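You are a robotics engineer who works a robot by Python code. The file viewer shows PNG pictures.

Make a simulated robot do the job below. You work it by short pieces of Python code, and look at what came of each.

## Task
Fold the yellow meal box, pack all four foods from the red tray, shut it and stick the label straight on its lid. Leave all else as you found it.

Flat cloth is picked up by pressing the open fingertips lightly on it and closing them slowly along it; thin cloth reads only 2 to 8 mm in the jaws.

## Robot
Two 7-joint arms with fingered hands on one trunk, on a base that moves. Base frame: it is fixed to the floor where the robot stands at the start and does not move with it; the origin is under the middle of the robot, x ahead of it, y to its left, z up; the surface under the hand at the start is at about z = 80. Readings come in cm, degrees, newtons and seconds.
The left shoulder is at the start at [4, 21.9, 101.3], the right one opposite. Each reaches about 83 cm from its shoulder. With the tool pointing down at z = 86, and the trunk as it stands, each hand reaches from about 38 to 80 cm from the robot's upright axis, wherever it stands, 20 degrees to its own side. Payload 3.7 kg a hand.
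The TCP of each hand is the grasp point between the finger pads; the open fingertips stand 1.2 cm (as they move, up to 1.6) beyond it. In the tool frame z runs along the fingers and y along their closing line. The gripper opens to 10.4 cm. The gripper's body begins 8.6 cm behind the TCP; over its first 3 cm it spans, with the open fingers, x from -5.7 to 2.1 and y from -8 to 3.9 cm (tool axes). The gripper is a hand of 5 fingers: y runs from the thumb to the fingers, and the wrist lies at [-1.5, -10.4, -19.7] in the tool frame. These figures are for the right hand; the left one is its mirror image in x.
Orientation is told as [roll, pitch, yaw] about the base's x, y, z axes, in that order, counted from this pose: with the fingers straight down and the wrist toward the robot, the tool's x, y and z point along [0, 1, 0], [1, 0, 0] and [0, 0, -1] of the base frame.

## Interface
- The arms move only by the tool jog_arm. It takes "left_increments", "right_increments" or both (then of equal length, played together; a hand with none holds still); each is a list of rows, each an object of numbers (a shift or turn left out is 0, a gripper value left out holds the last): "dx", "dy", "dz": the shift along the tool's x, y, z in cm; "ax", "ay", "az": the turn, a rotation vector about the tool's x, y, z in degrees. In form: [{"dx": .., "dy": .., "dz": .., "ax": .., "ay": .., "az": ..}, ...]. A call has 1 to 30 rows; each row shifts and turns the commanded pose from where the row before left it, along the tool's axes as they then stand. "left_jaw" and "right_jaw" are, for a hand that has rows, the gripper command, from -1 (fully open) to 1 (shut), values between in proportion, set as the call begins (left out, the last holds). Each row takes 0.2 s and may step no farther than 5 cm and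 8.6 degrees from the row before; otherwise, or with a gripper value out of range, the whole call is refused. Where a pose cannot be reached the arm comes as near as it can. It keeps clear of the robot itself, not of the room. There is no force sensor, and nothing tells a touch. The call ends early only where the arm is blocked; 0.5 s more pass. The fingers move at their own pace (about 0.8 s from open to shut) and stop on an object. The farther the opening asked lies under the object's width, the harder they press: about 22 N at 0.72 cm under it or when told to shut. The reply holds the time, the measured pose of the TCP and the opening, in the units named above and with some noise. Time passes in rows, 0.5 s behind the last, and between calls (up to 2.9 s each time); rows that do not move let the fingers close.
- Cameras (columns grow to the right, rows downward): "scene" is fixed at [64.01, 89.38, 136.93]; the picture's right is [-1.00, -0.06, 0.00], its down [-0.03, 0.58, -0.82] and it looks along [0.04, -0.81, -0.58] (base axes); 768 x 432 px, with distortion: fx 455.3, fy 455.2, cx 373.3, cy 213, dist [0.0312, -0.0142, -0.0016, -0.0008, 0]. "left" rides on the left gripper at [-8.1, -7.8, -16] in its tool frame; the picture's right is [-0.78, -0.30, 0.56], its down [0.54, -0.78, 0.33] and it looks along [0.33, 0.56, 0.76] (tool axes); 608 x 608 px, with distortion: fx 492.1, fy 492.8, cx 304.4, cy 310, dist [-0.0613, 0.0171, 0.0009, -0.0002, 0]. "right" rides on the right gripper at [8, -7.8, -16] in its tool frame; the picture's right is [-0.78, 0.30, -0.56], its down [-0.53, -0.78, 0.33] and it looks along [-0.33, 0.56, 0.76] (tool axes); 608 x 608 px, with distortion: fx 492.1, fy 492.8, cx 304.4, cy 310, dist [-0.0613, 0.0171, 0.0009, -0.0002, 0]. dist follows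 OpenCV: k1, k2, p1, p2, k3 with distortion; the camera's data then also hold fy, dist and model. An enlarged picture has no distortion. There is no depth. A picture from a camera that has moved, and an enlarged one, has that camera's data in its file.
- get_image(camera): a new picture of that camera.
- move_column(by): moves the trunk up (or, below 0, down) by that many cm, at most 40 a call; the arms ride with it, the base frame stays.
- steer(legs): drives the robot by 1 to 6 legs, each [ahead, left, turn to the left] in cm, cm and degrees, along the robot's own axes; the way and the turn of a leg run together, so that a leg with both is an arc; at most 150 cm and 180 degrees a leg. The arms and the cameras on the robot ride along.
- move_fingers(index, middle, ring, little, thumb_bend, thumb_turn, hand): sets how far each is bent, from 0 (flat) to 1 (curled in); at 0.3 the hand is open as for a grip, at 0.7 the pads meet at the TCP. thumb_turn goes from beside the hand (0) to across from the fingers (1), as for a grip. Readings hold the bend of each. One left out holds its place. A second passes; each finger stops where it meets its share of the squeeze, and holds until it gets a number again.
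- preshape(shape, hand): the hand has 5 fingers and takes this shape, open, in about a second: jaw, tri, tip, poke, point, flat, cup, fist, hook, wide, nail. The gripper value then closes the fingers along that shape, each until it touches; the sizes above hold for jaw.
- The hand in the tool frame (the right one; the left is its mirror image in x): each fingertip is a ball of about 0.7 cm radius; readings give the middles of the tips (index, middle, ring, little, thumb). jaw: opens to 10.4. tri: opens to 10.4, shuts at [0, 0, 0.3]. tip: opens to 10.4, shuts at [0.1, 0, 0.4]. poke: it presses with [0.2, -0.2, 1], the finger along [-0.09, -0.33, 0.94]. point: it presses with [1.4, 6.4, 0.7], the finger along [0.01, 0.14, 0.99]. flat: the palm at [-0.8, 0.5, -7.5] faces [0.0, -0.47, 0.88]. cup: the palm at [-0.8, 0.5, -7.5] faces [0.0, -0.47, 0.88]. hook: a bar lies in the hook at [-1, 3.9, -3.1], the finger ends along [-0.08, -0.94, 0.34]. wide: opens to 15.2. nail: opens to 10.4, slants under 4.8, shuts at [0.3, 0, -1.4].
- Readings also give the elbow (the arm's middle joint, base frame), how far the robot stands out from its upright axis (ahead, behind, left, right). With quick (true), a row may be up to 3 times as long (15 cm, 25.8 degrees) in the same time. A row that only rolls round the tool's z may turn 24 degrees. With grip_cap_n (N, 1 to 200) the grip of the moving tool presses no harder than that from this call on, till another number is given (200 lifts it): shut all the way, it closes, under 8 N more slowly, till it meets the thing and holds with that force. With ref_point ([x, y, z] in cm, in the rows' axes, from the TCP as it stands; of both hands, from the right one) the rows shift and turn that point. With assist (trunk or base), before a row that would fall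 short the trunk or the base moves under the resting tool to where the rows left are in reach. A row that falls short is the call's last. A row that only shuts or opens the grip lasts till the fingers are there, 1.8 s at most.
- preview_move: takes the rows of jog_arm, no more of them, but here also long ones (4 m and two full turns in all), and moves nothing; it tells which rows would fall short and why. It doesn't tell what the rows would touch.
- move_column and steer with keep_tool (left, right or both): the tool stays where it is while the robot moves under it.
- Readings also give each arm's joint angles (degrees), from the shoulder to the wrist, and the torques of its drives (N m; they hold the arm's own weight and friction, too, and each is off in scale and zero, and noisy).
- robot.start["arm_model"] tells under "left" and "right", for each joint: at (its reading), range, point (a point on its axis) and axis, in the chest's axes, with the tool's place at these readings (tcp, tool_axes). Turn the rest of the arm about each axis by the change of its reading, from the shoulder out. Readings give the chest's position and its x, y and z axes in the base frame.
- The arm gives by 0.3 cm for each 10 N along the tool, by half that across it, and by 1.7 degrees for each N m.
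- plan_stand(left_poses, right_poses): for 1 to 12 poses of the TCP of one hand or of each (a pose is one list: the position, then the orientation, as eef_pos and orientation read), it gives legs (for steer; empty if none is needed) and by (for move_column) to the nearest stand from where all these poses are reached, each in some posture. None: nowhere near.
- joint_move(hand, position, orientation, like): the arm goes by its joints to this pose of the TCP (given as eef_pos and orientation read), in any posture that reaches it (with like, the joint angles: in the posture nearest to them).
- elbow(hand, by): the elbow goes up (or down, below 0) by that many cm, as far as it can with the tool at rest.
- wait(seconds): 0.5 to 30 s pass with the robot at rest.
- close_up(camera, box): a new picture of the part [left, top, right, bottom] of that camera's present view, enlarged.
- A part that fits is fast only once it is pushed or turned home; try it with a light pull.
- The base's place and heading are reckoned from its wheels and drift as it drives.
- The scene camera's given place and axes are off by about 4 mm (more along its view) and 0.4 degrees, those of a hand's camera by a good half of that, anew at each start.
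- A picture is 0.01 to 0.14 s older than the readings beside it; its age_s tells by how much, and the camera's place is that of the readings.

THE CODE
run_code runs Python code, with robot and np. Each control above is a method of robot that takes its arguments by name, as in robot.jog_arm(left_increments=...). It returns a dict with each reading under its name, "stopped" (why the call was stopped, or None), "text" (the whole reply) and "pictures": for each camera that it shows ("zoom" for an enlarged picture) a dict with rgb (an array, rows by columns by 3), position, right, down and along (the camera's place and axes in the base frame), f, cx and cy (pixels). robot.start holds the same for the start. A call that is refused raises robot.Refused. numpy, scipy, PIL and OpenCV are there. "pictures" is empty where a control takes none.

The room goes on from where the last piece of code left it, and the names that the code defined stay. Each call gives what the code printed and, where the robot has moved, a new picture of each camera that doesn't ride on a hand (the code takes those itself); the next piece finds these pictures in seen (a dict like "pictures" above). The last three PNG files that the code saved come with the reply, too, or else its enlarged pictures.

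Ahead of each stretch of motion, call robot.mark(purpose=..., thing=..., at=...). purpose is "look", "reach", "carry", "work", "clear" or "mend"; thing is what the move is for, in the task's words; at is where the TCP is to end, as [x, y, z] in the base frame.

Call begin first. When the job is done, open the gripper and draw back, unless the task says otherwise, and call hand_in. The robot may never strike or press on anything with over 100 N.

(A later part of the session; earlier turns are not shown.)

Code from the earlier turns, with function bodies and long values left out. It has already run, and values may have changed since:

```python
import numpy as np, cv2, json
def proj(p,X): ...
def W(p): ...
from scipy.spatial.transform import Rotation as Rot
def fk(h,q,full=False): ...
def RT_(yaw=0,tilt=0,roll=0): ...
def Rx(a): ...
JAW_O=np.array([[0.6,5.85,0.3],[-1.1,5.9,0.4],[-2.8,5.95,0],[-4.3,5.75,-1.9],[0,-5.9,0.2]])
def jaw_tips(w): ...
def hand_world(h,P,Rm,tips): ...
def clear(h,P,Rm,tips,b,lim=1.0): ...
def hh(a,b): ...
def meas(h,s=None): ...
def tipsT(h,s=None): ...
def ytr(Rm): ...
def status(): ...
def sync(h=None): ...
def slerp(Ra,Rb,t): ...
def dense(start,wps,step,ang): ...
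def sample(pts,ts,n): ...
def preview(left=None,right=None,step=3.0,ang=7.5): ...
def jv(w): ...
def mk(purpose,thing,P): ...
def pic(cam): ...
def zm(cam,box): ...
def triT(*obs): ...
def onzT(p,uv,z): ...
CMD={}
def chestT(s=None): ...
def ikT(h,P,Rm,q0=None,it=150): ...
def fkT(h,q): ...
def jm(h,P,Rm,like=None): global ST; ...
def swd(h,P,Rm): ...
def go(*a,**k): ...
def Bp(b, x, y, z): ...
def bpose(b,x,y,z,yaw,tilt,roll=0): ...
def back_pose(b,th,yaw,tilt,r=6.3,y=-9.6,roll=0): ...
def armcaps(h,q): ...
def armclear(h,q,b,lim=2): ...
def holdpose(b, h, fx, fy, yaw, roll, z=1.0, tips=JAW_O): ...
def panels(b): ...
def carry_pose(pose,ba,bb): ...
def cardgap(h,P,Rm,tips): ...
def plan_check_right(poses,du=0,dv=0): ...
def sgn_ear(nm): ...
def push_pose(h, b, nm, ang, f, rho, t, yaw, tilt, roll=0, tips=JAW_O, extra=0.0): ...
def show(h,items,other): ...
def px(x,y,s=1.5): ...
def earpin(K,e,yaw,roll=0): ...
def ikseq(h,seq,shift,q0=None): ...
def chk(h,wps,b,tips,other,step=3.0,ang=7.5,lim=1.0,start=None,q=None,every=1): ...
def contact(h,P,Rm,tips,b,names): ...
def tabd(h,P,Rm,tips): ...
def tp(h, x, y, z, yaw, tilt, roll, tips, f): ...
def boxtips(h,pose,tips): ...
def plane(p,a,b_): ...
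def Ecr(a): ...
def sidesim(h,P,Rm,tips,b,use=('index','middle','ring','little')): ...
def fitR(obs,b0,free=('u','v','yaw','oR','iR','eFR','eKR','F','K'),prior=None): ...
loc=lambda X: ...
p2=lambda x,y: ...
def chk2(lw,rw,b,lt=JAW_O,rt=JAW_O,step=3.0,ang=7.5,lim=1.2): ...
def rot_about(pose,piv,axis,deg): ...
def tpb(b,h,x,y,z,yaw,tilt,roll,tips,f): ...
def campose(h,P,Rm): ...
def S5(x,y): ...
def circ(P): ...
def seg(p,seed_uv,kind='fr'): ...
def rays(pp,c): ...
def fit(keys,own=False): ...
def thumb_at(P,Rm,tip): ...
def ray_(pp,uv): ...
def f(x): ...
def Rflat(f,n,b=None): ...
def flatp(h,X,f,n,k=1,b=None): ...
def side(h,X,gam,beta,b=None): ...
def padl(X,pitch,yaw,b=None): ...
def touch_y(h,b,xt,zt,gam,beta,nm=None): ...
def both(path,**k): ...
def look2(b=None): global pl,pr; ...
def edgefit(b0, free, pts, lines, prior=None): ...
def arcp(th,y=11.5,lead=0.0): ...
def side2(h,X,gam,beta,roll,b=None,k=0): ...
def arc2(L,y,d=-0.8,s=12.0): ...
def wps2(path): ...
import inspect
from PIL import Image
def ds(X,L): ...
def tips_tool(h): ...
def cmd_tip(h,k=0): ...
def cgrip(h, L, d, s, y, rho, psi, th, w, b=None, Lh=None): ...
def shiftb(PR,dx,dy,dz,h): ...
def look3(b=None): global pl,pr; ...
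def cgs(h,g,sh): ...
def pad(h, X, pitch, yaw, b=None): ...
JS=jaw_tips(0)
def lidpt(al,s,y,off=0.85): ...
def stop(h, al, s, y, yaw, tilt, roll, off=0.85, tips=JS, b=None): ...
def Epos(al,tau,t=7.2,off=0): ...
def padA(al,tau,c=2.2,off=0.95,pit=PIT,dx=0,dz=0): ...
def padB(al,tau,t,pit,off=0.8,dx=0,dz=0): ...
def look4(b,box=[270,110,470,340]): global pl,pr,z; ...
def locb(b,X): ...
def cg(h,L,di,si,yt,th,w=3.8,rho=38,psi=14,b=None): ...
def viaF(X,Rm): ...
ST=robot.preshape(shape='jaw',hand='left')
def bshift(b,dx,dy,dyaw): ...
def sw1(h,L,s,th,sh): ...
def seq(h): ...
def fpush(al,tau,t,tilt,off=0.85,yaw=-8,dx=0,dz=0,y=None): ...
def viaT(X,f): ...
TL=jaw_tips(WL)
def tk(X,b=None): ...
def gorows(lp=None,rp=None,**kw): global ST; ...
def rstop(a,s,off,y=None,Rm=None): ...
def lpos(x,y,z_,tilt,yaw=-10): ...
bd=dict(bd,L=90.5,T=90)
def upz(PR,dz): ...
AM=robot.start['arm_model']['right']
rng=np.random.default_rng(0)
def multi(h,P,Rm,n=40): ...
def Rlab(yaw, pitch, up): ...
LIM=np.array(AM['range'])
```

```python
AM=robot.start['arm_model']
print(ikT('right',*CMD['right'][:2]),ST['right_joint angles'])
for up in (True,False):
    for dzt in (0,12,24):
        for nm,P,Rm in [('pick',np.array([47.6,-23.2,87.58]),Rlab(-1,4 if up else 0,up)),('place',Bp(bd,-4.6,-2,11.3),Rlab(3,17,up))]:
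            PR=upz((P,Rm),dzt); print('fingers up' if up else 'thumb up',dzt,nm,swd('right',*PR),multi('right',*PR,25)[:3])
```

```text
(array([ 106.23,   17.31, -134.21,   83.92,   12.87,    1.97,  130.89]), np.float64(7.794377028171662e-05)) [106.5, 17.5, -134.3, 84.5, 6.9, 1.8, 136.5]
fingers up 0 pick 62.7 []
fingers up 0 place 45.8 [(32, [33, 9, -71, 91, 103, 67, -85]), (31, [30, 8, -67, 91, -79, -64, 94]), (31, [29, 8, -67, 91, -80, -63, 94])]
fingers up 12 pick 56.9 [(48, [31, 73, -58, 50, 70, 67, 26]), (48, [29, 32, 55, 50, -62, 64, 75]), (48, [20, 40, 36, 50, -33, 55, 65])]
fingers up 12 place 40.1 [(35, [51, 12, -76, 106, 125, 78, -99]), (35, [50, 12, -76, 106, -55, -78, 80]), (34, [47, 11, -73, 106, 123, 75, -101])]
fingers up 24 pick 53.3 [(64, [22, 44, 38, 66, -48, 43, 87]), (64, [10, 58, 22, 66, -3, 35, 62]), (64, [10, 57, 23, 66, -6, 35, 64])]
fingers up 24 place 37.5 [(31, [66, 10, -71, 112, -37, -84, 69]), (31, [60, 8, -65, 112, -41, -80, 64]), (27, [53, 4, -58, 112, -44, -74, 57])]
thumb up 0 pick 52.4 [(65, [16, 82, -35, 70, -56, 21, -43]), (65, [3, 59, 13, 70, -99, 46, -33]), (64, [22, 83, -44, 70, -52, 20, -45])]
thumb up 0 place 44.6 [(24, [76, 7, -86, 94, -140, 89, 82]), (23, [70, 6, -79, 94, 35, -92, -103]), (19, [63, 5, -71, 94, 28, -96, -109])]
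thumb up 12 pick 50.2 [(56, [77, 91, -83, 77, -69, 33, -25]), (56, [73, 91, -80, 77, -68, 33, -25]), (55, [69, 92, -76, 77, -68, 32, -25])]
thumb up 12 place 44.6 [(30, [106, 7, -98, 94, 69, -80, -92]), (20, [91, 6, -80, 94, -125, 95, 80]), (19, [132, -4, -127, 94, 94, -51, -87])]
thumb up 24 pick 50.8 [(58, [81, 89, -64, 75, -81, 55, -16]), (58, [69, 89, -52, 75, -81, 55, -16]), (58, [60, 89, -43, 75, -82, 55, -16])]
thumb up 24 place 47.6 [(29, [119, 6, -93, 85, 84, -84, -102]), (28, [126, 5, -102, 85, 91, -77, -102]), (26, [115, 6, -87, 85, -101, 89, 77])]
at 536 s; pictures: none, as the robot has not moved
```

```python
DZ=16
c0=CMD['right'][:2]
Rp=Rlab(-1,4,True)
way=[(c0[0]+np.array([-0.5,-1.5,4.5]),c0[1]),(np.array([49,28,97.]),RT_(20,35,12)),(np.array([45,0,95.]),RT_(0,62,0)),(np.array([41,-19,91.5]),RT_(-1,82,0)),(np.array([40.5,-23.2,90.]),Rp),(np.array([47.6,-23.2,87.58]),Rp)]
for k in (3,4,5,6):
    r=preview(right=[upz(p,DZ) for p in way[:k]],step=14,ang=24)
```

```text
rows 5 right hand would fall short: row 3, 4, 5 (row 3: joint 3, 7 at its end (1 is at the shoulder); short by 10.6 cm and 21.0 degrees; another posture of the arm reaches the last pose; with assist the robot looks for a place from which the rows are in reach)
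right fingertips at the last pose, as now bent (base frame): [[41.6, -16.9, 110.6], [41.2, -18.7, 111.0], [40.2, -20.1, 111.2], [38.8, -21.3, 112.0], [41.5, -17.7, 112.2]]
rows 7 right hand would fall short: row 3, 4, 5, 6, 7 (row 3: joint 3, 7 at its end (1 is at the shoulder); short by 7.9 cm and 16.0 degrees; another posture of the arm reaches the last pose; with assist the robot looks for a place from which the rows are in reach)
right fingertips at the last pose, as now bent (base frame): [[30.6, -32.9, 107.2], [30.0, -34.6, 107.7], [28.9, -36.0, 107.8], [27.3, -37.0, 108.2], [29.9, -33.5, 108.8]]
rows 7 right hand would fall short: row 3, 4, 5, 6 (row 3: joint 3, 7 at its end (1 is at the shoulder); short by 9.5 cm and 20.0 degrees; another posture of the arm reaches the last pose; with assist the robot looks for a place from which the rows are in reach)
right fingertips at the last pose, as now bent (base frame): [[28.5, -36.6, 105.8], [27.8, -38.3, 106.3], [26.8, -39.6, 106.3], [25.1, -40.7, 106.7], [27.7, -37.1, 107.3]]
rows 8 right hand would fall short: row 3, 4, 5, 6, 7, 8 (row 3: joint 3, 7 at its end (1 is at the shoulder); short by 7.7 cm and 16.0 degrees; another posture of the arm reaches the last pose; with assist the robot looks for a place from which the rows are in reach)
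right fingertips at the last pose, as now bent (base frame): [[35.0, -39.4, 103.3], [34.4, -41.1, 103.8], [33.3, -42.4, 103.9], [31.7, -43.5, 104.2], [34.2, -39.9, 104.9]]
at 536 s; pictures: scene
```

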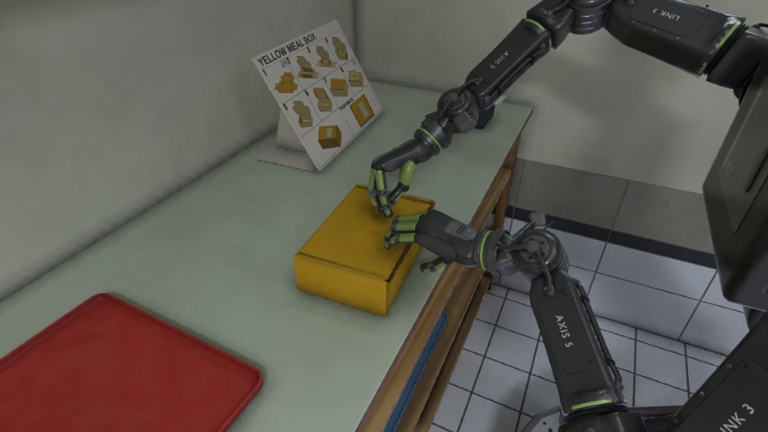

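```python
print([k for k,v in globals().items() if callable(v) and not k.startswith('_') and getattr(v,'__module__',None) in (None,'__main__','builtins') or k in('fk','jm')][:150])
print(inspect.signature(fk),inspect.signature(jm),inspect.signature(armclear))
o=fk('right',ST['right_joint angles']); print(type(o),[np.shape(x) for x in o])
```

```text
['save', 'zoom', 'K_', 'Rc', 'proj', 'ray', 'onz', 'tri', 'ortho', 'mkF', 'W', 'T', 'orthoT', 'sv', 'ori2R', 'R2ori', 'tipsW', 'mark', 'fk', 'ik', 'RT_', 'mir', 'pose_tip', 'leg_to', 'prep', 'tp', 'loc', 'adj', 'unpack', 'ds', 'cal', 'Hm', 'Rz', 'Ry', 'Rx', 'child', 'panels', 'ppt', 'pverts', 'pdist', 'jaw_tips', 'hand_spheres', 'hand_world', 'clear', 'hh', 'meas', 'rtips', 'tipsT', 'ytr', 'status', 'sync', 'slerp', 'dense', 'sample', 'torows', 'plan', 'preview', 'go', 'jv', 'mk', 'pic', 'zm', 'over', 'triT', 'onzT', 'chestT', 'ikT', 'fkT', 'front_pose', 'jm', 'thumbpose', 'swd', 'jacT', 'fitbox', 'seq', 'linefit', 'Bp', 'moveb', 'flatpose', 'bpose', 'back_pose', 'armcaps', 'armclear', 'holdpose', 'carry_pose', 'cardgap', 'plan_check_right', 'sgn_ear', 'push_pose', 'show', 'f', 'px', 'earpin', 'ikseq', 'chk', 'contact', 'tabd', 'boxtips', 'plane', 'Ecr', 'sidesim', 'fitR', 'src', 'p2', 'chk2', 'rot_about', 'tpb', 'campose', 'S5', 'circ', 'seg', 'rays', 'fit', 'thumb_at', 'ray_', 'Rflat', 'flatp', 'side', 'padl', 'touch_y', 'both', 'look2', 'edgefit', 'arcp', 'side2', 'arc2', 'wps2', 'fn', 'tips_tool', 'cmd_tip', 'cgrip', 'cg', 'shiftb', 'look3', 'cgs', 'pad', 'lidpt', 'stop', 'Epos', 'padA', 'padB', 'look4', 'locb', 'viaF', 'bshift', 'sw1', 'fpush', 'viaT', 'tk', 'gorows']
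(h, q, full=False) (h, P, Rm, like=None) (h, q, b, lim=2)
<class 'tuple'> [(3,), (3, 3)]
at 536 s; pictures: none, as the robot has not moved
```

```python
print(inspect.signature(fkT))
def fkD(q,dz):
    P,Rm=fkT('right',q)[:2]; return P-np.array([0,0,dz]),Rm
def ikD(P,Rm,q0,dz): return ikT('right',P+np.array([0,0,dz]),Rm,q0)
c,Rch=chestT()
def joints(q,dz):
    o=fk('right',q,True); return o
S0=(np.array([50,36,99.]),RT_(28,22,20))
qs,e=ikD(*S0,ST['right_joint angles'],DZ); print(qs.round(),e)
E0=(np.array([39.5,-23.2,91.5]),Rp)
for q0 in ([20,45,25,75,-25,50,65],[31,73,-58,70,70,67,26],[10,60,0,80,20,40,50],[60,85,-90,80,75,60,30]):
    qe,e=ikD(*E0,q0,DZ); print('end',qe.round(),round(e,1))
    for t in np.linspace(0,1,9):
        q=qs+(qe-qs)*t; P,Rm=fkD(q,DZ); pts,rad,nm=hand_world('right',P,Rm,JAW_O)
        tab=min([np.hypot(max(40.2-p[0],0),max(p[2]-80.05,0))-r for p,r in zip(pts,rad)])
        print('   ',P.round(0),np.round(ytr(Rm)).astype(int),'table',round(tab,1),'left',hh(('left',*CMD['left'][:2],TL),('right',P,Rm,JAW_O))[0],clear('right',P,Rm,JAW_O,bd,4))
```

```text
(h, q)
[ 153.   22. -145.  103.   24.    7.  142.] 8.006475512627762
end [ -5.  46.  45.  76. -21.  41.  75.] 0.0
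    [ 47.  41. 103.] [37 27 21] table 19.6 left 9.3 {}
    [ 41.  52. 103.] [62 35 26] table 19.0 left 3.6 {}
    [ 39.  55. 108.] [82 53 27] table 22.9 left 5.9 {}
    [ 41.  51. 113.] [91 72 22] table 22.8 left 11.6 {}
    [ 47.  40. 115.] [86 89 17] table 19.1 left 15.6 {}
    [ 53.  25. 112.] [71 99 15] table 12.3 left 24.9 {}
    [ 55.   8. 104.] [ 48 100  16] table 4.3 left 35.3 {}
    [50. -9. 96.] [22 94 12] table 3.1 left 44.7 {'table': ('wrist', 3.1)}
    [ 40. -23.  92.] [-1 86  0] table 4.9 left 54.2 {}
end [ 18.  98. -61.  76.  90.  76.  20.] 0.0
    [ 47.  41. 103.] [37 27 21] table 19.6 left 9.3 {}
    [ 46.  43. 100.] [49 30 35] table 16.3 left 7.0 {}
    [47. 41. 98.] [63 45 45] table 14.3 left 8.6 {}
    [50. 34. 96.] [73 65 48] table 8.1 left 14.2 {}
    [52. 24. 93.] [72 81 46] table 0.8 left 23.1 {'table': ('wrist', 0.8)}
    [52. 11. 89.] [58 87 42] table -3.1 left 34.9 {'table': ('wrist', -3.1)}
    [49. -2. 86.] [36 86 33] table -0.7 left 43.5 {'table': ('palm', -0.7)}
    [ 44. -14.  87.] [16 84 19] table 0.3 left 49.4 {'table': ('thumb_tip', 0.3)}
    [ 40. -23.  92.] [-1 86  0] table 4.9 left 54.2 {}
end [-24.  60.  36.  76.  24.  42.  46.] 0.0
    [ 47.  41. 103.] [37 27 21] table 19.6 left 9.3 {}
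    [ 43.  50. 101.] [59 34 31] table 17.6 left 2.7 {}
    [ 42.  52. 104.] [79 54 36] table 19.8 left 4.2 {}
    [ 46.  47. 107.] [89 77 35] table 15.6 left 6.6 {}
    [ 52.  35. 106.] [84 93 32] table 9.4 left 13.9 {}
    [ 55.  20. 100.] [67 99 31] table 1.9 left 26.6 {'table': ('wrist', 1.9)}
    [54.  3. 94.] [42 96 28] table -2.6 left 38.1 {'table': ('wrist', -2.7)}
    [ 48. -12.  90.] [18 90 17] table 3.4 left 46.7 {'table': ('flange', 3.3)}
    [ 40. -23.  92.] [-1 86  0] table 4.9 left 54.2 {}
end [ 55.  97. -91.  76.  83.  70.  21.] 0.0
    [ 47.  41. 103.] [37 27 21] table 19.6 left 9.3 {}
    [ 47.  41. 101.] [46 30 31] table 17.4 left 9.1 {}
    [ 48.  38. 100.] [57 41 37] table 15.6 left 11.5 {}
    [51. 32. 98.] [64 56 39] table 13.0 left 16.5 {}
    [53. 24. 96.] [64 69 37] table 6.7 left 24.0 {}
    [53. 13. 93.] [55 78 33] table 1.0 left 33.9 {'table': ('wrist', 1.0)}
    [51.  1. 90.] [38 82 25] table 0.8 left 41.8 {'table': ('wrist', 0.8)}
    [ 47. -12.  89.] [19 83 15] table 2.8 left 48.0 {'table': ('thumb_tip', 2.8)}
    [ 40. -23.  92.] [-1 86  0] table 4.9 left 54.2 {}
at 536 s; pictures: none, as the robot has not moved
```

```python
def trace(start,wps,q,dz,step=4.5,ang=8,every=2,tips=JAW_O):
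    pts,ts=dense(start,wps,step,ang); n=int(np.ceil(ts[-1])); worst=0
    for i,(P,Rm) in enumerate(sample(pts,ts,n)):
        q,e=ikD(P,Rm,q,dz); p_,rad,nm=hand_world('right',P,Rm,tips)
        tab=min([np.hypot(max(40.2-p[0],0),max(p[2]-80.05,0))-r for p,r in zip(p_,rad)])
        if i%every==0 or i==n-1: print('  ',i,P.round(0),np.round(ytr(Rm)).astype(int),swd('right',*upz((P,Rm),dz)),np.round(q).astype(int),round(e,1),'tab',round(tab,1))
    return q
DZ=14
A1=[(c0[0]+np.array([-0.3,-1.5,4.5]),c0[1]),(np.array([51,30,101.]),RT_(38,30,22)),(np.array([52,8,107.]),RT_(35,52,20))]
q=trace(c0,A1,np.array(ST['right_joint angles']),0)
r=preview(right=A1,step=4.5,ang=8)
S1=upz(A1[-1],-DZ)
A2=[(np.array([46,-10,93.]),RT_(18,72,10)),(np.array([39.5,-23.2,91.]),Rp)]
q=trace(S1,A2,q,DZ)
pk=(np.array([47.6,-23.2,87.58]),Rp)
q=trace(A2[-1],[pk],q,DZ,tips=jaw_tips(3))
A3=[(np.array([44,-23,91.]),Rp),(np.array([46,-10,97.]),Rlab(0,10,True)),(np.array([49,20,98.]),Rlab(2,15,True)),(Bp(bd,-4.6,-2,16),Rlab(3,16,True)),(Bp(bd,-4.6,-2,11),Rlab(3,16,True))]
q=trace(pk,A3,q,DZ,tips=JS)
```

```text
0 [52. 44. 94.] [36 13 25] 46.9 [ 114   19 -137   87   14    5  134] 0.0 tab 11.6
   2 [51. 36. 98.] [37 22 23] 43.1 [ 116   36 -133   98   16    1  119] 0.0 tab 14.8
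   4 [ 51.  29. 101.] [38 31 22] 41.1 [ 116   53 -129  103   15    3  109] 0.0 tab 17.6
   6 [ 51.  20. 104.] [37 40 21] 41.6 [ 112   67 -122  102   10    9  106] 0.0 tab 19.2
   8 [ 52.  12. 106.] [36 48 20] 43.7 [  99   77 -107   96    9   18  101] 0.0 tab 20.8
   9 [ 52.   8. 107.] [35 52 20] 45.3 [ 93  79 -99  92  13  23  96] 0.0 tab 21.7
rows 10 every row is in reach
right fingertips at the last pose, as now bent (base frame): [[50.6, -12.2, 106.9], [51.4, -13.9, 106.6], [51.4, -15.6, 106.2], [51.1, -17.5, 106.6], [51.3, -13.4, 108.1]]
   0 [51.  4. 93.] [31 56 17] 44.8 [ 84  85 -92  93  25  24  80] 0.0 tab 7.4
   2 [48. -4. 93.] [24 65 13] 45.2 [ 73  92 -88  92  51  34  51] 0.0 tab 6.9
   4 [ 45. -12.  93.] [15 74  8] 47.0 [ 66  95 -90  87  67  49  35] 0.0 tab 6.2
   6 [ 41. -19.  92.] [ 5 82  2] 49.5 [ 59  96 -94  80  79  66  23] 0.0 tab 4.9
   7 [ 40. -23.  91.] [-1 86  0] 51.3 [ 55  94 -96  74  85  74  20] 0.0 tab 4.4
   0 [ 44. -23.  89.] [-1 86  0] 53.6 [ 53  86 -92  65  84  72  21] 0.0 tab 5.8
   1 [ 48. -23.  88.] [-1 86  0] 56.2 [ 52  77 -88  54  82  71  24] 0.0 tab 3.6
   0 [ 44. -23.  91.] [-1 86  0] 53.3 [ 51  87 -86  66  83  69  21] 0.0 tab 7.6
   2 [ 45. -15.  95.] [ 0 82  0] 46.0 [ 52  95 -80  90  88  57   5] 0.0 tab 10.3
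   4 [46. -7. 97.] [ 0 80  0] 39.4 [ 54  97 -75 107 102  48 -15] 0.0 tab 12.2
   6 [47.  2. 97.] [ 1 78  0] 34.1 [ 55  91 -72 120 118  49 -38] 0.0 tab 12.1
   8 [48. 11. 98.] [ 1 77  0] 30.5 [ 56  80 -69 128 133  54 -62] 0.0 tab 12.1
   10 [49. 20. 98.] [ 2 75  0] 29.2 [ 59  64 -69 131 142  63 -82] 0.0 tab 12.1
   12 [49. 29. 97.] [ 2 75  0] 30.2 [ 58  45 -70 128 141  73 -95] 0.0 tab 11.6
   14 [49. 38. 97.] [ 3 74  0] 33.6 [  55   26  -69  121  137   77 -105] 0.0 tab 11.1
   16 [50. 46. 96.] [ 3 74  0] 38.5 [  52    9  -68  110  129   76 -110] 0.0 tab 10.3
   17 [50. 46. 91.] [ 3 74  0] 39.7 [  46   10  -69  107  122   72 -105] 0.0 tab 6.8
at 536 s; pictures: scene
```

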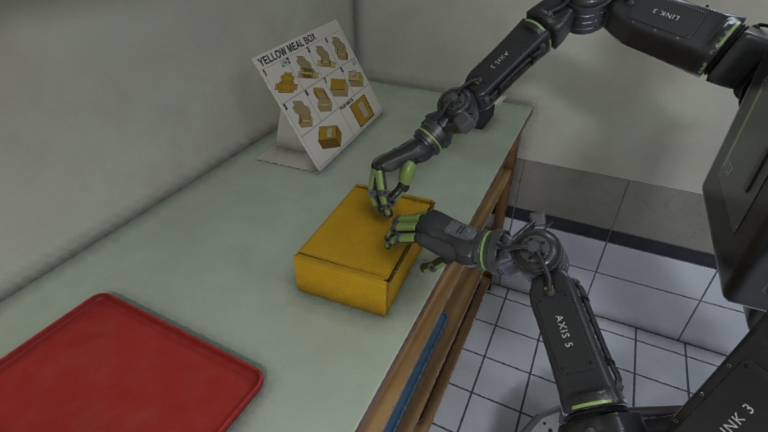

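```python
mk('reach','label',pk[0])
go(left=[lpos(-6.0,3.3,7.95,38)],right=A1,step=4.5,ang=8)
print([loc(t).round(2).tolist() for t in tipsT('left')])
ST=robot.move_column(by=-DZ,keep_tool='left'); print(ST['stopped'],ST['chest position'])
sync('right'); status()
print([loc(t).round(2).tolist() for t in tipsT('left')], 'left cmd vs meas',(meas('left')[0]-CMD['left'][0]).round(2))
ST=robot.preshape(shape='tri',hand='right')
print(tips_tool('right').round(2),ST['right_bend'])
z=zm('scene',[290,170,450,320]); Image.fromarray(z['rgb']).resize((1536,870),Image.LANCZOS).save('/tmp/z.png')
pr=pic('right'); Image.fromarray(pr['rgb']).resize((912,912),Image.LANCZOS).save('/tmp/r.png')
```

```text
t 538.0 stopped None
left P [44.75 50.29 86.58] ytr [-7.  38.6  0. ] err [-0.07 -0.16  0.36] [-0.1 -0.6 -0.1] w 5.49 q [ 16  28 -45 122 -24 -60  55] tau [5.93, 2.27, 2.91, 4.82, -0.38, 0.3, 0.08]
   tips [[47.6, 49.35, 88.37], [47.81, 50.98, 88.43], [47.8, 52.77, 88.76], [47.28, 54.21, 89.67], [42.23, 50.62, 84.17]] bend [0.49, 0.49, 0.49, 0.5, 0.49, 1.0]
right P [ 51.86   7.73 106.94] ytr [35.  51.8 19.8] err [-0.14 -0.27 -0.06] [-0.2  0.   0. ] w 0.0 q [ 84  80 -89  92   8  23 100] tau [7.88, 0.9, 7.12, -0.11, 0.13, -0.26, -0.07]
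   tips [[51.34, 8.19, 106.77], [52.72, 6.91, 106.44], [53.27, 5.59, 106.07], [53.87, 3.7, 106.57], [52.57, 7.44, 108.3]] bend [0.73, 0.72, 0.72, 0.71, 0.78, 1.0]
[[-6.35, 1.47, 8.32], [-6.05, 3.08, 8.38], [-5.97, 4.87, 8.71], [-6.41, 6.34, 9.62], [-11.64, 3.03, 4.12]]
None [11.34, 39.97, 99.67]
t 540.8 stopped None
left P [44.77 50.34 86.62] ytr [-7.2 38.6 -0.1] err [-0.04 -0.12  0.4 ] [-0.2 -0.6 -0.2] w 5.43 q [ 35  24 -40 134  -5 -83  43] tau [7.21, 1.42, 2.28, 2.88, -0.17, 0.04, 0.08]
   tips [[47.62, 49.39, 88.41], [47.75, 51.03, 88.44], [47.83, 52.81, 88.79], [47.31, 54.26, 89.71], [42.25, 50.67, 84.21]] bend [0.49, 0.49, 0.49, 0.5, 0.49, 1.0]
right P [51.89  7.92 92.98] ytr [35.  51.8 19.8] err [0. 0. 0.] [0. 0. 0.] w 0.0 q [ 86  80 -92  92   9  23  99] tau [7.45, 1.19, 7.53, -0.38, 0.19, -0.22, -0.07]
   tips [[51.37, 8.37, 92.81], [52.75, 7.1, 92.48], [53.3, 5.78, 92.11], [53.9, 3.89, 92.61], [52.6, 7.63, 94.34]] bend [0.73, 0.72, 0.72, 0.71, 0.78, 1.0]
[[-6.32, 1.5, 8.36], [-6.1, 3.14, 8.39], [-5.93, 4.91, 8.74], [-6.37, 6.38, 9.66], [-11.62, 3.07, 4.16]] left cmd vs meas [-0.04 -0.12  0.4 ]
[[ 0.87  4.99  0.49]
 [-0.95  5.7   0.51]
 [-2.56 -0.8  -5.35]
 [-3.6  -0.98 -5.78]
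 [-0.01 -5.54  0.33]] [0.34, 0.32, 0.94, 0.94, 0.32, 1.0]
at 542 s; pictures: scene, z.png, r.png
```

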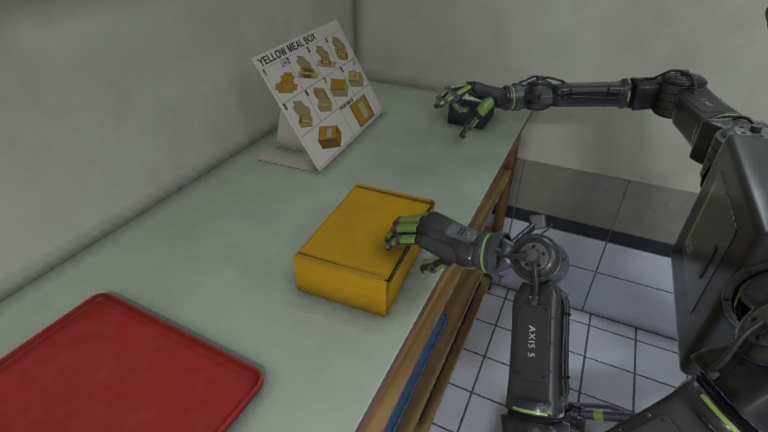

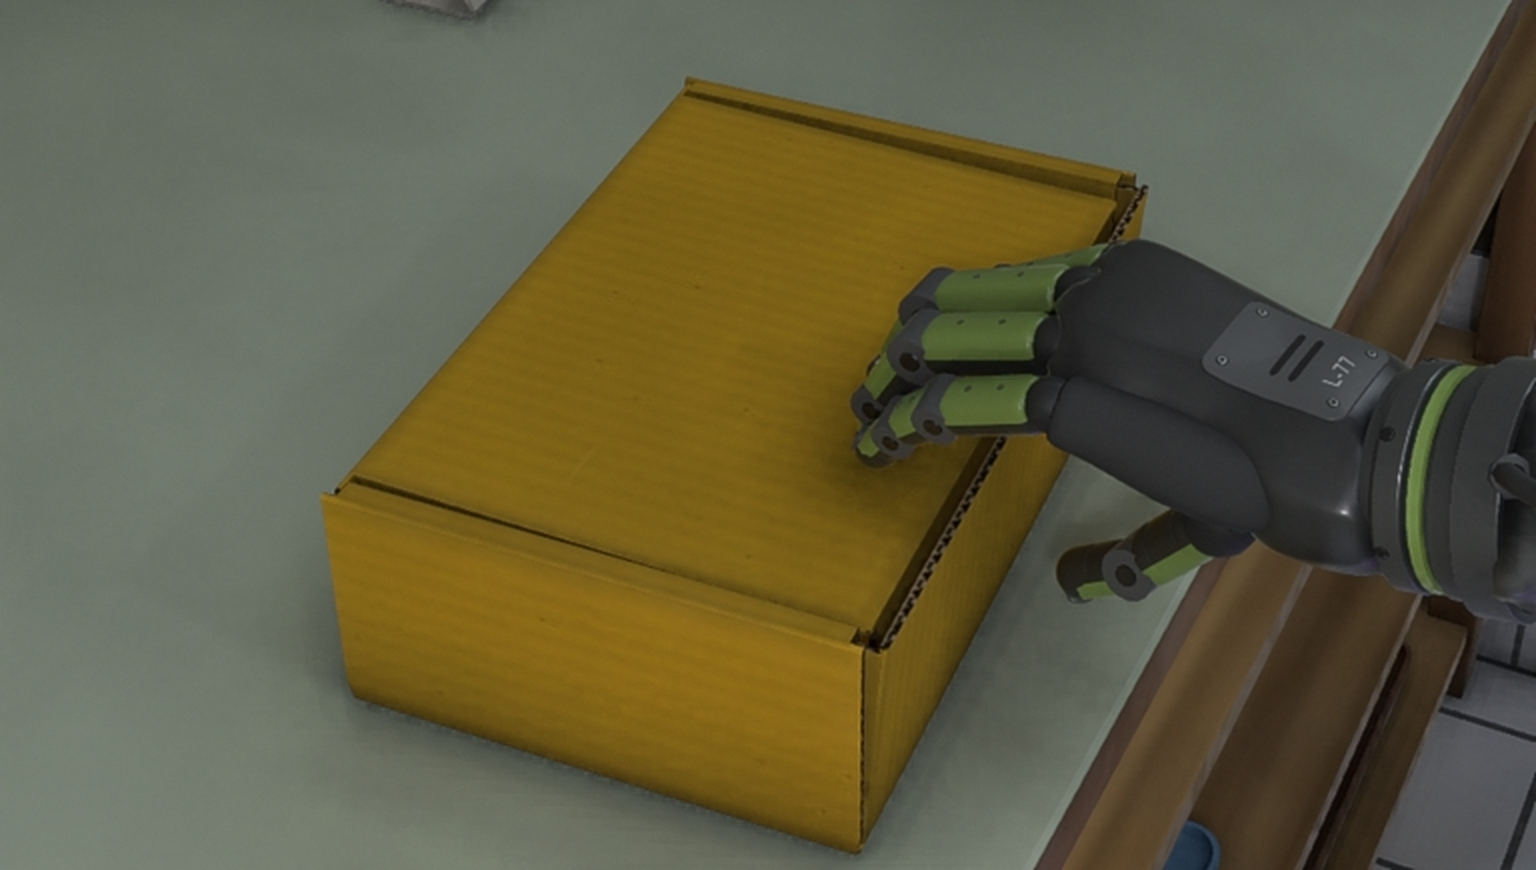

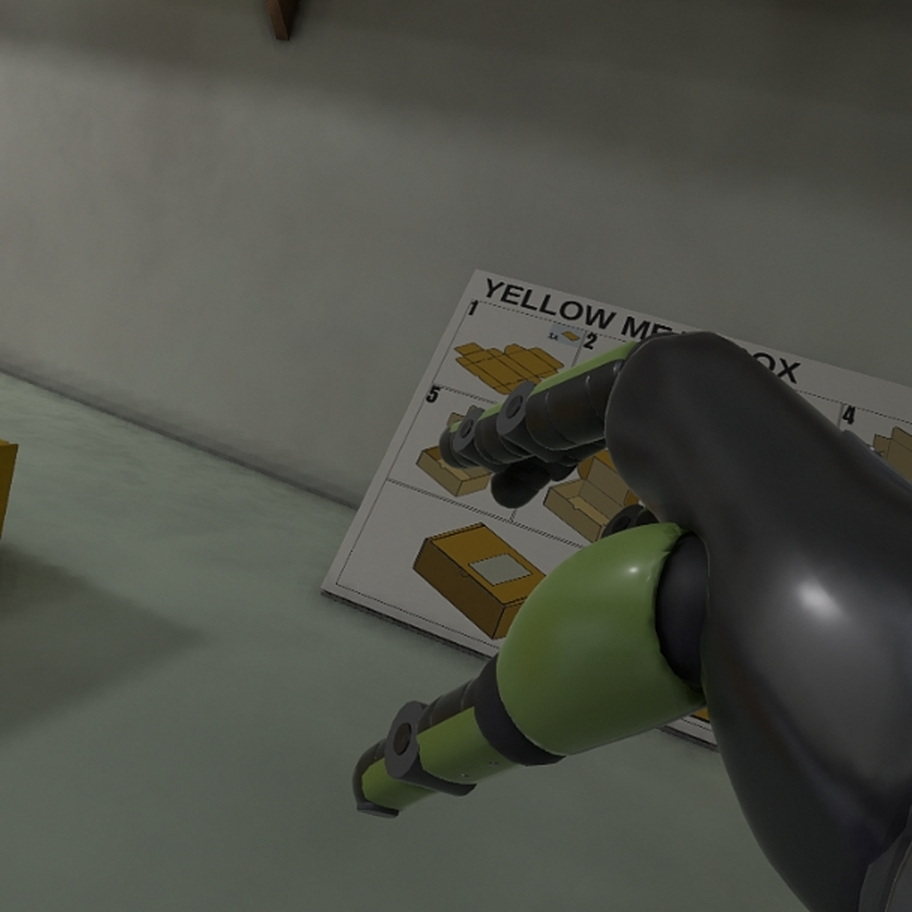

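```python
def lth(x,y,z_,yaw=-50,tilt=35,roll=0): return tp('left',x,y,z_,yaw,tilt,roll,TL,4)
Ls=lth(1.5,7.5,14.5)
c0=CMD['left'][:2]
lw=[shiftb(c0,0,0,1.6,'left')+(0.8,),(shiftb(c0,0,1,7.5,'left')[0],slerp(c0[1],Ls[1],0.25)),Ls]
chk('left',lw,bd,TL,None,lim=2.0)
for p_ in (lth(4.3,-2,8.8),lth(-4,-2,8.8)): print(swd('left',*p_),ikT('left',*p_)[0].round(),clear('left',*p_,TL,bd,2),hh(('left',*p_,TL),('right',Bp(bd,-4.6,-2,11),Rlab(3,16,True),JS)))
A2=[(np.array([46,-10,93.]),RT_(18,72,10)),(np.array([40.0,-21.5,90.5]),RT_(2,84,1)),(np.array([41.0,-23.2,88.3]),Rp)]
r=preview(left=lw,right=A2,step=4.0,ang=8)
```

```text
0 [-9.2  2.2  6.9] [-7 38  0] 28.0 [ 36  24 -39 133  -4 -84  42] 0.0 {'F': ('index_tip', 1.7), 'L': ('middle_tip', 0.2), 'T': ('index_tip', 0.8)} {} 
1 [-9.2  2.2  7.6] [-7 38  0] 27.9 [ 37  24 -38 134  -3 -85  42] 0.0 {'L': ('middle_tip', 0.9), 'T': ('index_tip', 1.4)} {} 
2 [-9.2  2.6 10. ] [-11  38   0] 27.6 [ 40  26 -35 134   6 -85  40] 0.0 {} {} 
3 [-9.3  3.1 12.7] [-15  37   0] 27.7 [ 45  29 -32 134  17 -84  38] 0.0 {} {} 
4 [-7.6  3.6 14.1] [-21  37   0] 30.0 [ 48  33 -29 129  28 -77  33] 0.0 {} {} 
5 [-4.9  4.1 14.7] [-28  36   0] 33.8 [ 50  35 -28 121  40 -68  25] 0.0 {} {} 
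6 [-2.3  4.6 15.4] [-34  36   0] 37.9 [ 54  37 -29 111  52 -61  14] 0.0 {} {} 
7 [ 0.3  5.1 16. ] [-40  35   0] 42.4 [ 59  36 -30 100  65 -58   1] 0.0 {} {} 
8 [ 2.9  5.6 16.7] [-47  35   0] 47.0 [ 64  34 -31  87  78 -58 -15] 0.0 {} {} 
49.4 [ 66.  25. -46.  80.  71. -45. -11.] {'L': ('thumb_tip', 0.1)} (1.5, 'camera', 'palm')
41.2 [ 57.  31. -41. 103.  59. -51.   6.] {'L': ('thumb_tip', 0.2)} (-1.3, 'thumb_p', 'index_m')
rows 9 every row is in reach
left fingertips at the last pose, as now bent (base frame): [[74.0, 24.1, 98.4], [75.6, 24.7, 98.4], [77.2, 25.4, 98.8], [78.3, 26.4, 99.8], [72.6, 29.7, 94.5]]
right fingertips at the last pose, as now bent (base frame): [[29.7, -37.0, 93.3], [29.0, -38.7, 93.9], [22.7, -37.5, 87.9], [21.7, -38.3, 87.8], [28.5, -37.5, 82.8]]
at 542 s; pictures: scene
```

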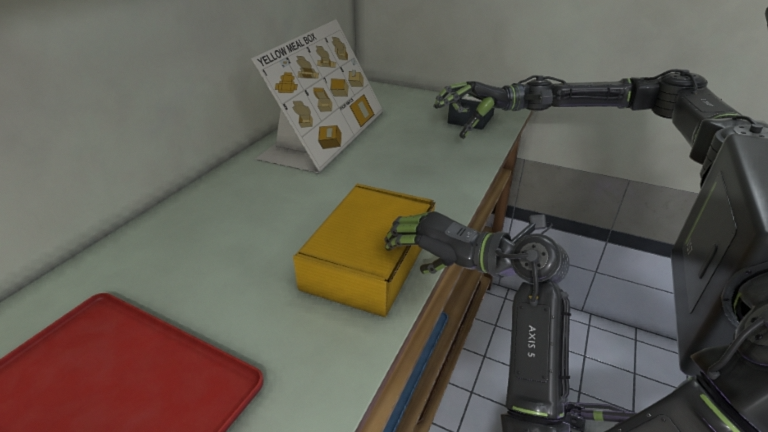

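```python
def lth(x,y,z_,yaw=-62,tilt=30,roll=0): return tp('left',x,y,z_,yaw,tilt,roll,TL,4)
Ls=lth(2,7.5,14.5)
p_=lth(4.3,-2,8.8); print(swd('left',*p_),ikT('left',*p_)[0].round(),hh(('left',*p_,TL),('right',Bp(bd,-4.6,-2,11),Rlab(3,16,True),JS)))
lw=[shiftb(c0,0,0,1.6,'left')+(1.0,),(shiftb(c0,0,1,7.5,'left')[0],slerp(c0[1],Ls[1],0.25)),Ls]
mk('reach','label',A2[-1][0])
go(left=lw,right=A2,step=4.0,ang=8,rj=jv(4.0))
print(tips_tool('right').round(2),ST['right_bend'])
z=zm('scene',[290,170,450,320]); Image.fromarray(z['rgb']).resize((1536,870),Image.LANCZOS).save('/tmp/z.png')
z2=zm('scene',[440,70,540,140]); Image.fromarray(np.clip(z2['rgb']*1.4,0,255).astype(np.uint8)).resize((1536,870),Image.LANCZOS).save('/tmp/z2.png')
pr=pic('right'); Image.fromarray(np.clip(pr['rgb']*1.4,0,255).astype(np.uint8)).resize((1216,1216),Image.LANCZOS).save('/tmp/r.png')
```

```text
53.1 [ 71.  21. -45.  67.  88. -55. -32.] (4.2, 'camera', 'palm')
t 544.8 stopped None
left P [57.2  53.35 96.43] ytr [-59.   29.8  -0.2] err [ 0.11 -0.02 -0.06] [ 0.1  0.3 -0.1] w 5.39 q [ 68  26 -25  74  84 -74 -31] tau [16.68, 1.13, 4.06, 4.59, 0.46, 0.96, 0.09]
   tips [[58.34, 50.31, 97.75], [59.72, 51.22, 97.79], [61.19, 52.21, 98.16], [62.09, 53.39, 99.16], [55.73, 55.82, 94.44]] bend [0.49, 0.5, 0.49, 0.5, 0.49, 1.0]
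right P [ 41.07 -23.27  88.29] ytr [-1.1 86.   0.1] err [ 0.07 -0.07 -0.01] [ 0.1 -0.  -0.1] w 4.02 q [  57   88 -101   68   86   77   20] tau [3.86, 10.64, 5.1, -2.28, 0.12, 0.52, -0.07]
   tips [[41.69, -22.34, 90.91], [41.55, -24.23, 90.97], [35.49, -25.68, 87.94], [34.79, -26.7, 87.92], [41.18, -23.26, 85.53]] bend [0.55, 0.55, 0.95, 0.96, 0.55, 1.0]
[[ 0.95  2.65  0.42]
 [-0.94  2.71  0.31]
 [-2.51 -0.73 -5.49]
 [-3.55 -0.8  -6.17]
 [ 0.01 -2.75  0.3 ]] [0.55, 0.55, 0.95, 0.96, 0.55, 1.0]
at 545 s; pictures: scene, z.png, z2.png, r.png
```

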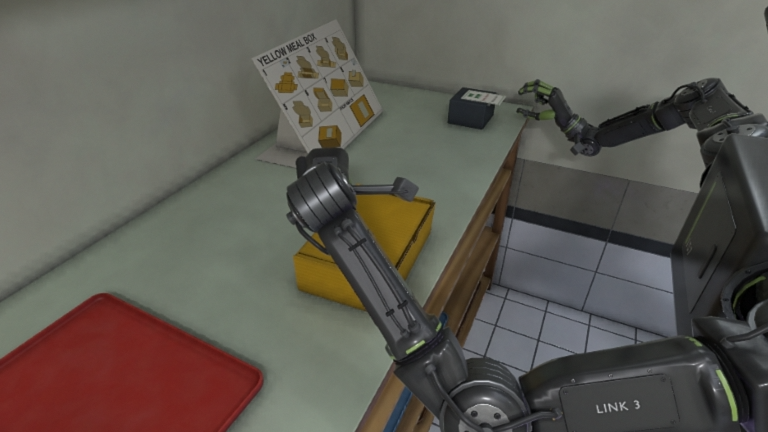

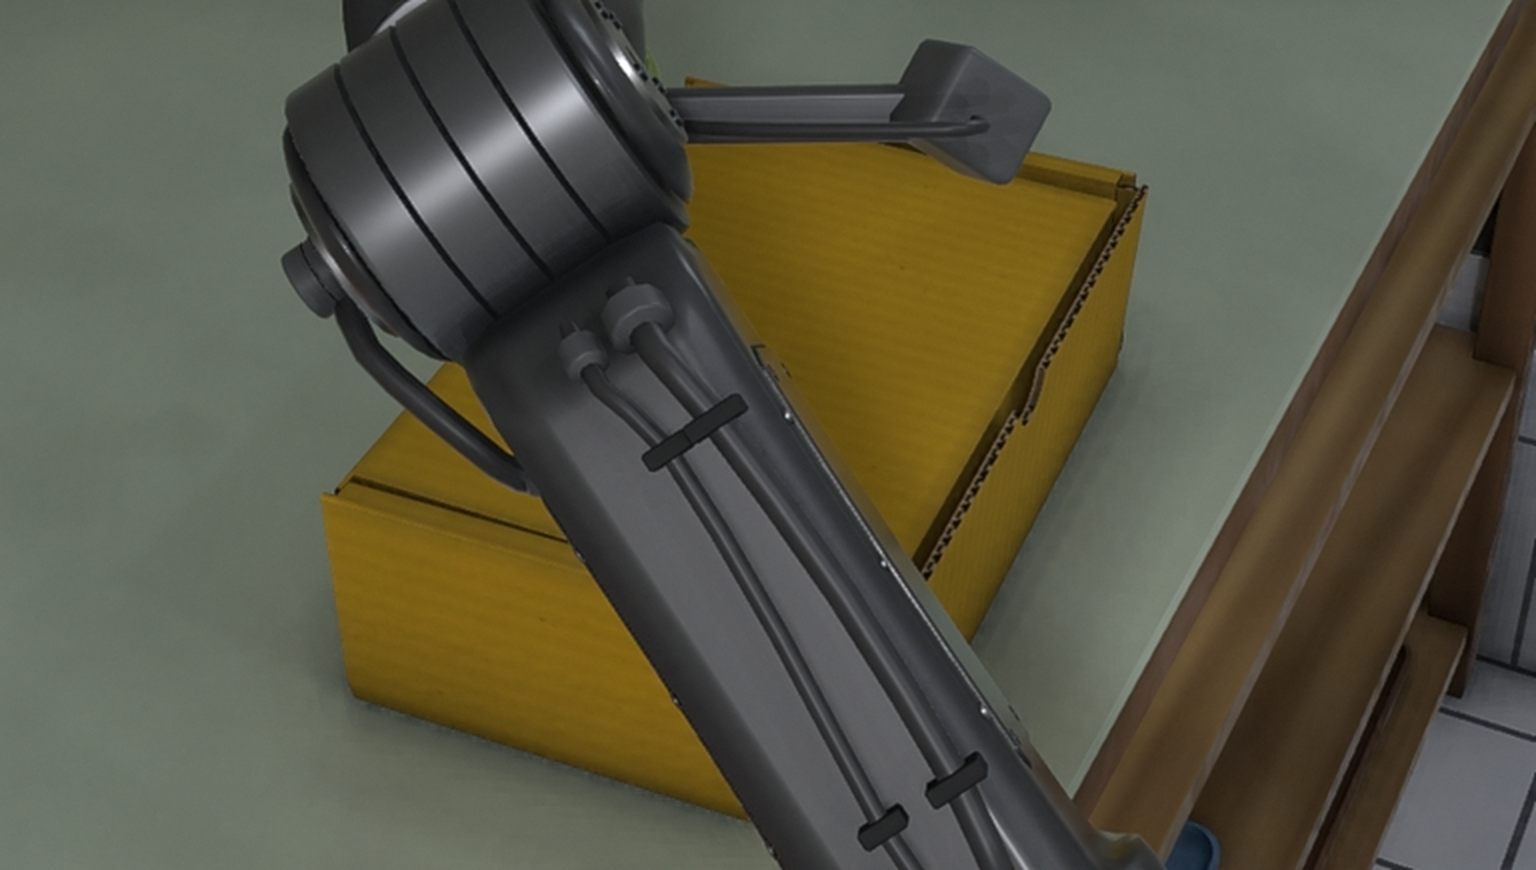

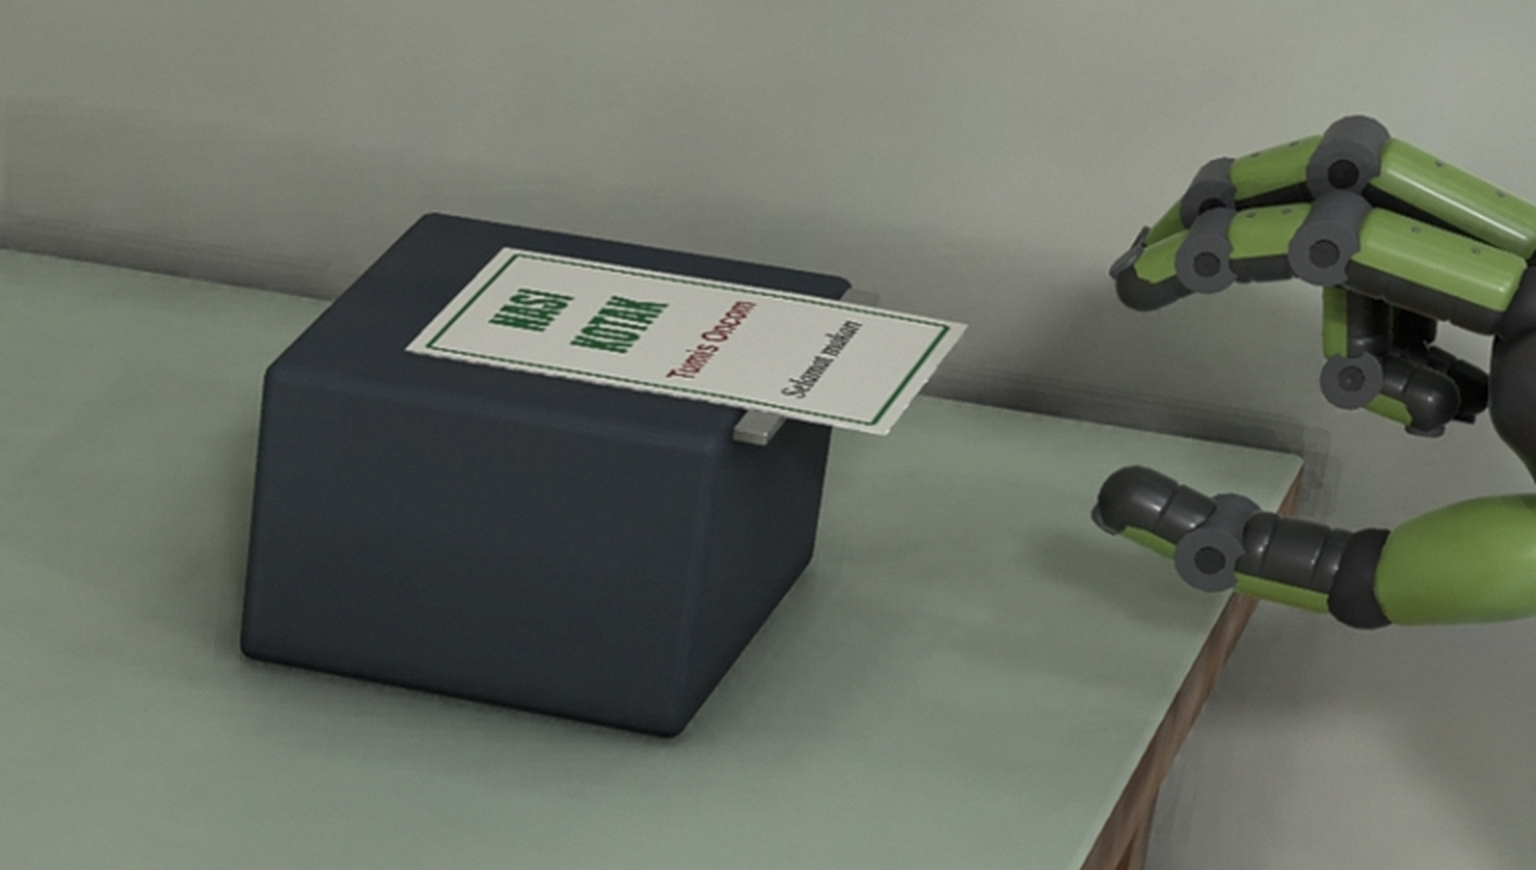

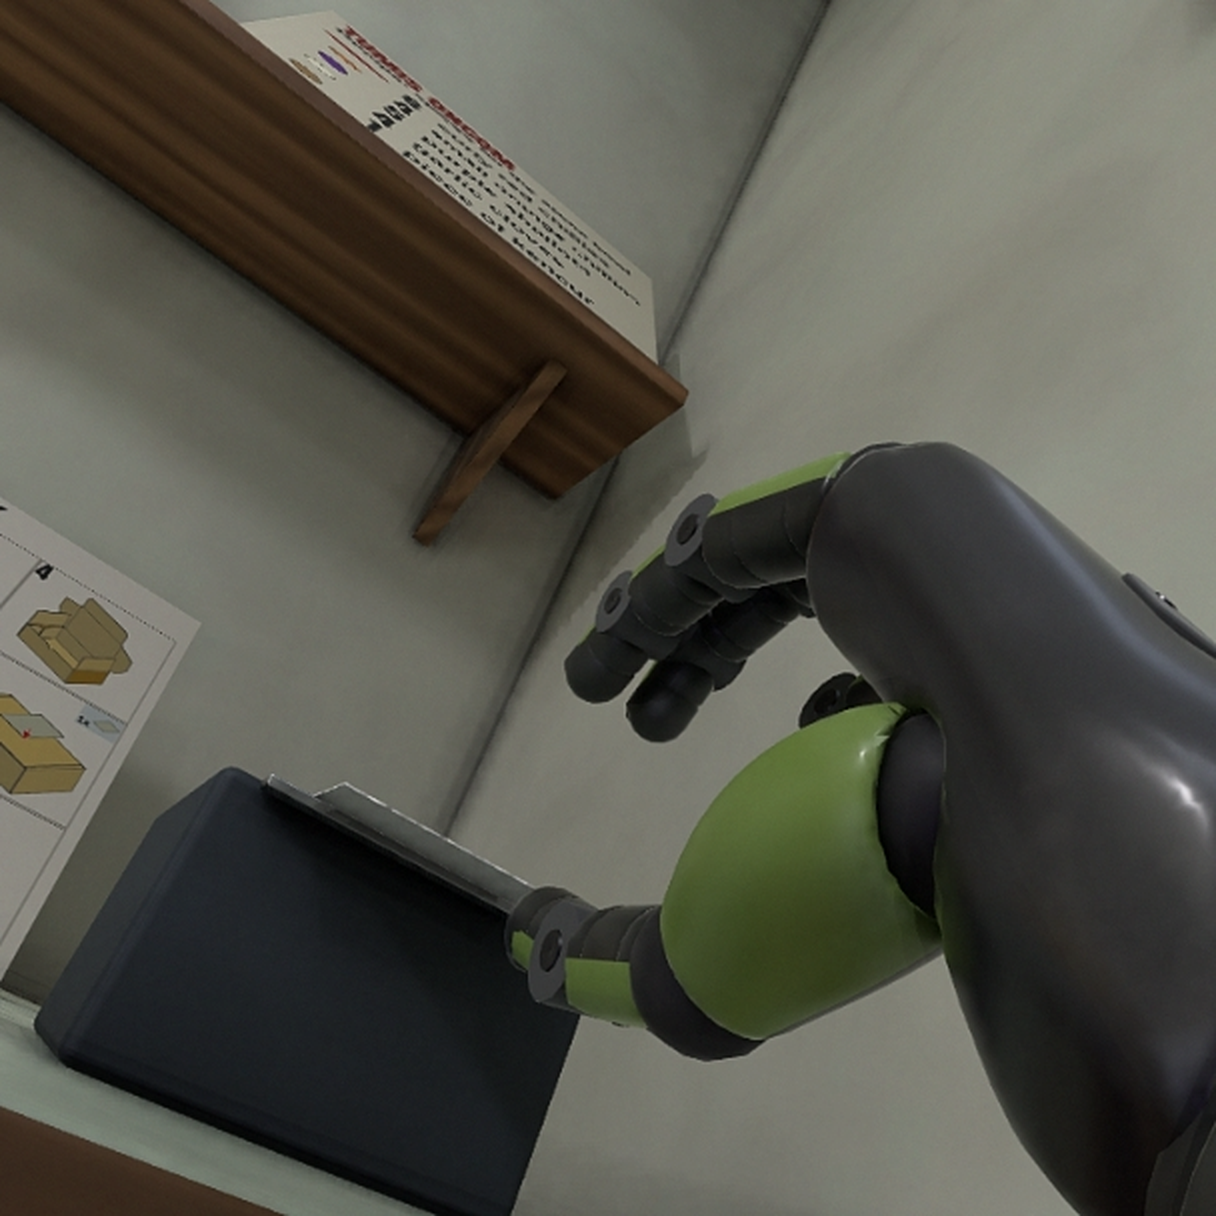

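```python
print(triT((z2,px(887,433,2)),(pr,px(346,783,2))))
print(triT((z2,px(765,434,2)),(pr,px(272,775,2))))
tt=tipsT('right')
e1=np.array(px(1137,504,2))-proj(z2,W(tt[4]))[0]; e2=np.array(px(1148,277,2))-proj(z2,W(tt[0]))[0]
print('scene px error of thumb, index (1x zoom px)',e1.round(1),e2.round(1),'cm/px',np.linalg.norm(W(tt[4])-z2['position'])/z2['f'])
eo=(e1+e2)/2
Xn=triT((z2,np.array(px(887,433,2))-eo),(pr,px(346,783,2))); print(Xn)
zc=Xn[0][2] if isinstance(Xn,tuple) else Xn[2]
cs=np.array([onzT(z2,np.array(px(*p_,2))-eo,zc) for p_ in [(404,351),(503,247),(968,324),(887,433)]]); print(cs.round(2))
print('bar',onzT(z2,np.array(px(765,434,2))-eo,zc-0.05).round(2))
d=(cs[0]+cs[1]-cs[2]-cs[3])/2; print('len',np.linalg.norm(d),'yaw',np.degrees(np.arctan2(d[1],d[0])),'near mid',(cs[2]+cs[3])/2)
zr=zm('right',[100,360,320,500]); Image.fromarray(np.clip(zr['rgb']*1.6,0,255).astype(np.uint8)).resize((1216,1216),Image.LANCZOS).save('/tmp/r.png')
```

```text
(array([ 46.67, -19.83,  87.49]), [0.14, 0.14])
(array([ 49.19, -18.67,  87.46]), [0.14, 0.14])
scene px error of thumb, index (1x zoom px) [-6.6  3.9] [-6.7 -1.5] cm/px 0.049668553531476846
(array([ 46.42, -19.82,  87.5 ]), [0.04, 0.04])
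[[ 57.85 -19.9   87.5 ]
 [ 57.73 -27.61  87.5 ]
 [ 46.29 -27.28  87.5 ]
 [ 46.42 -19.7   87.5 ]]
bar [ 48.93 -18.58  87.45]
len 11.43830254816291 yaw -1.3148917536222595 near mid [ 46.36 -23.49  87.5 ]
at 545 s; pictures: r.png
```

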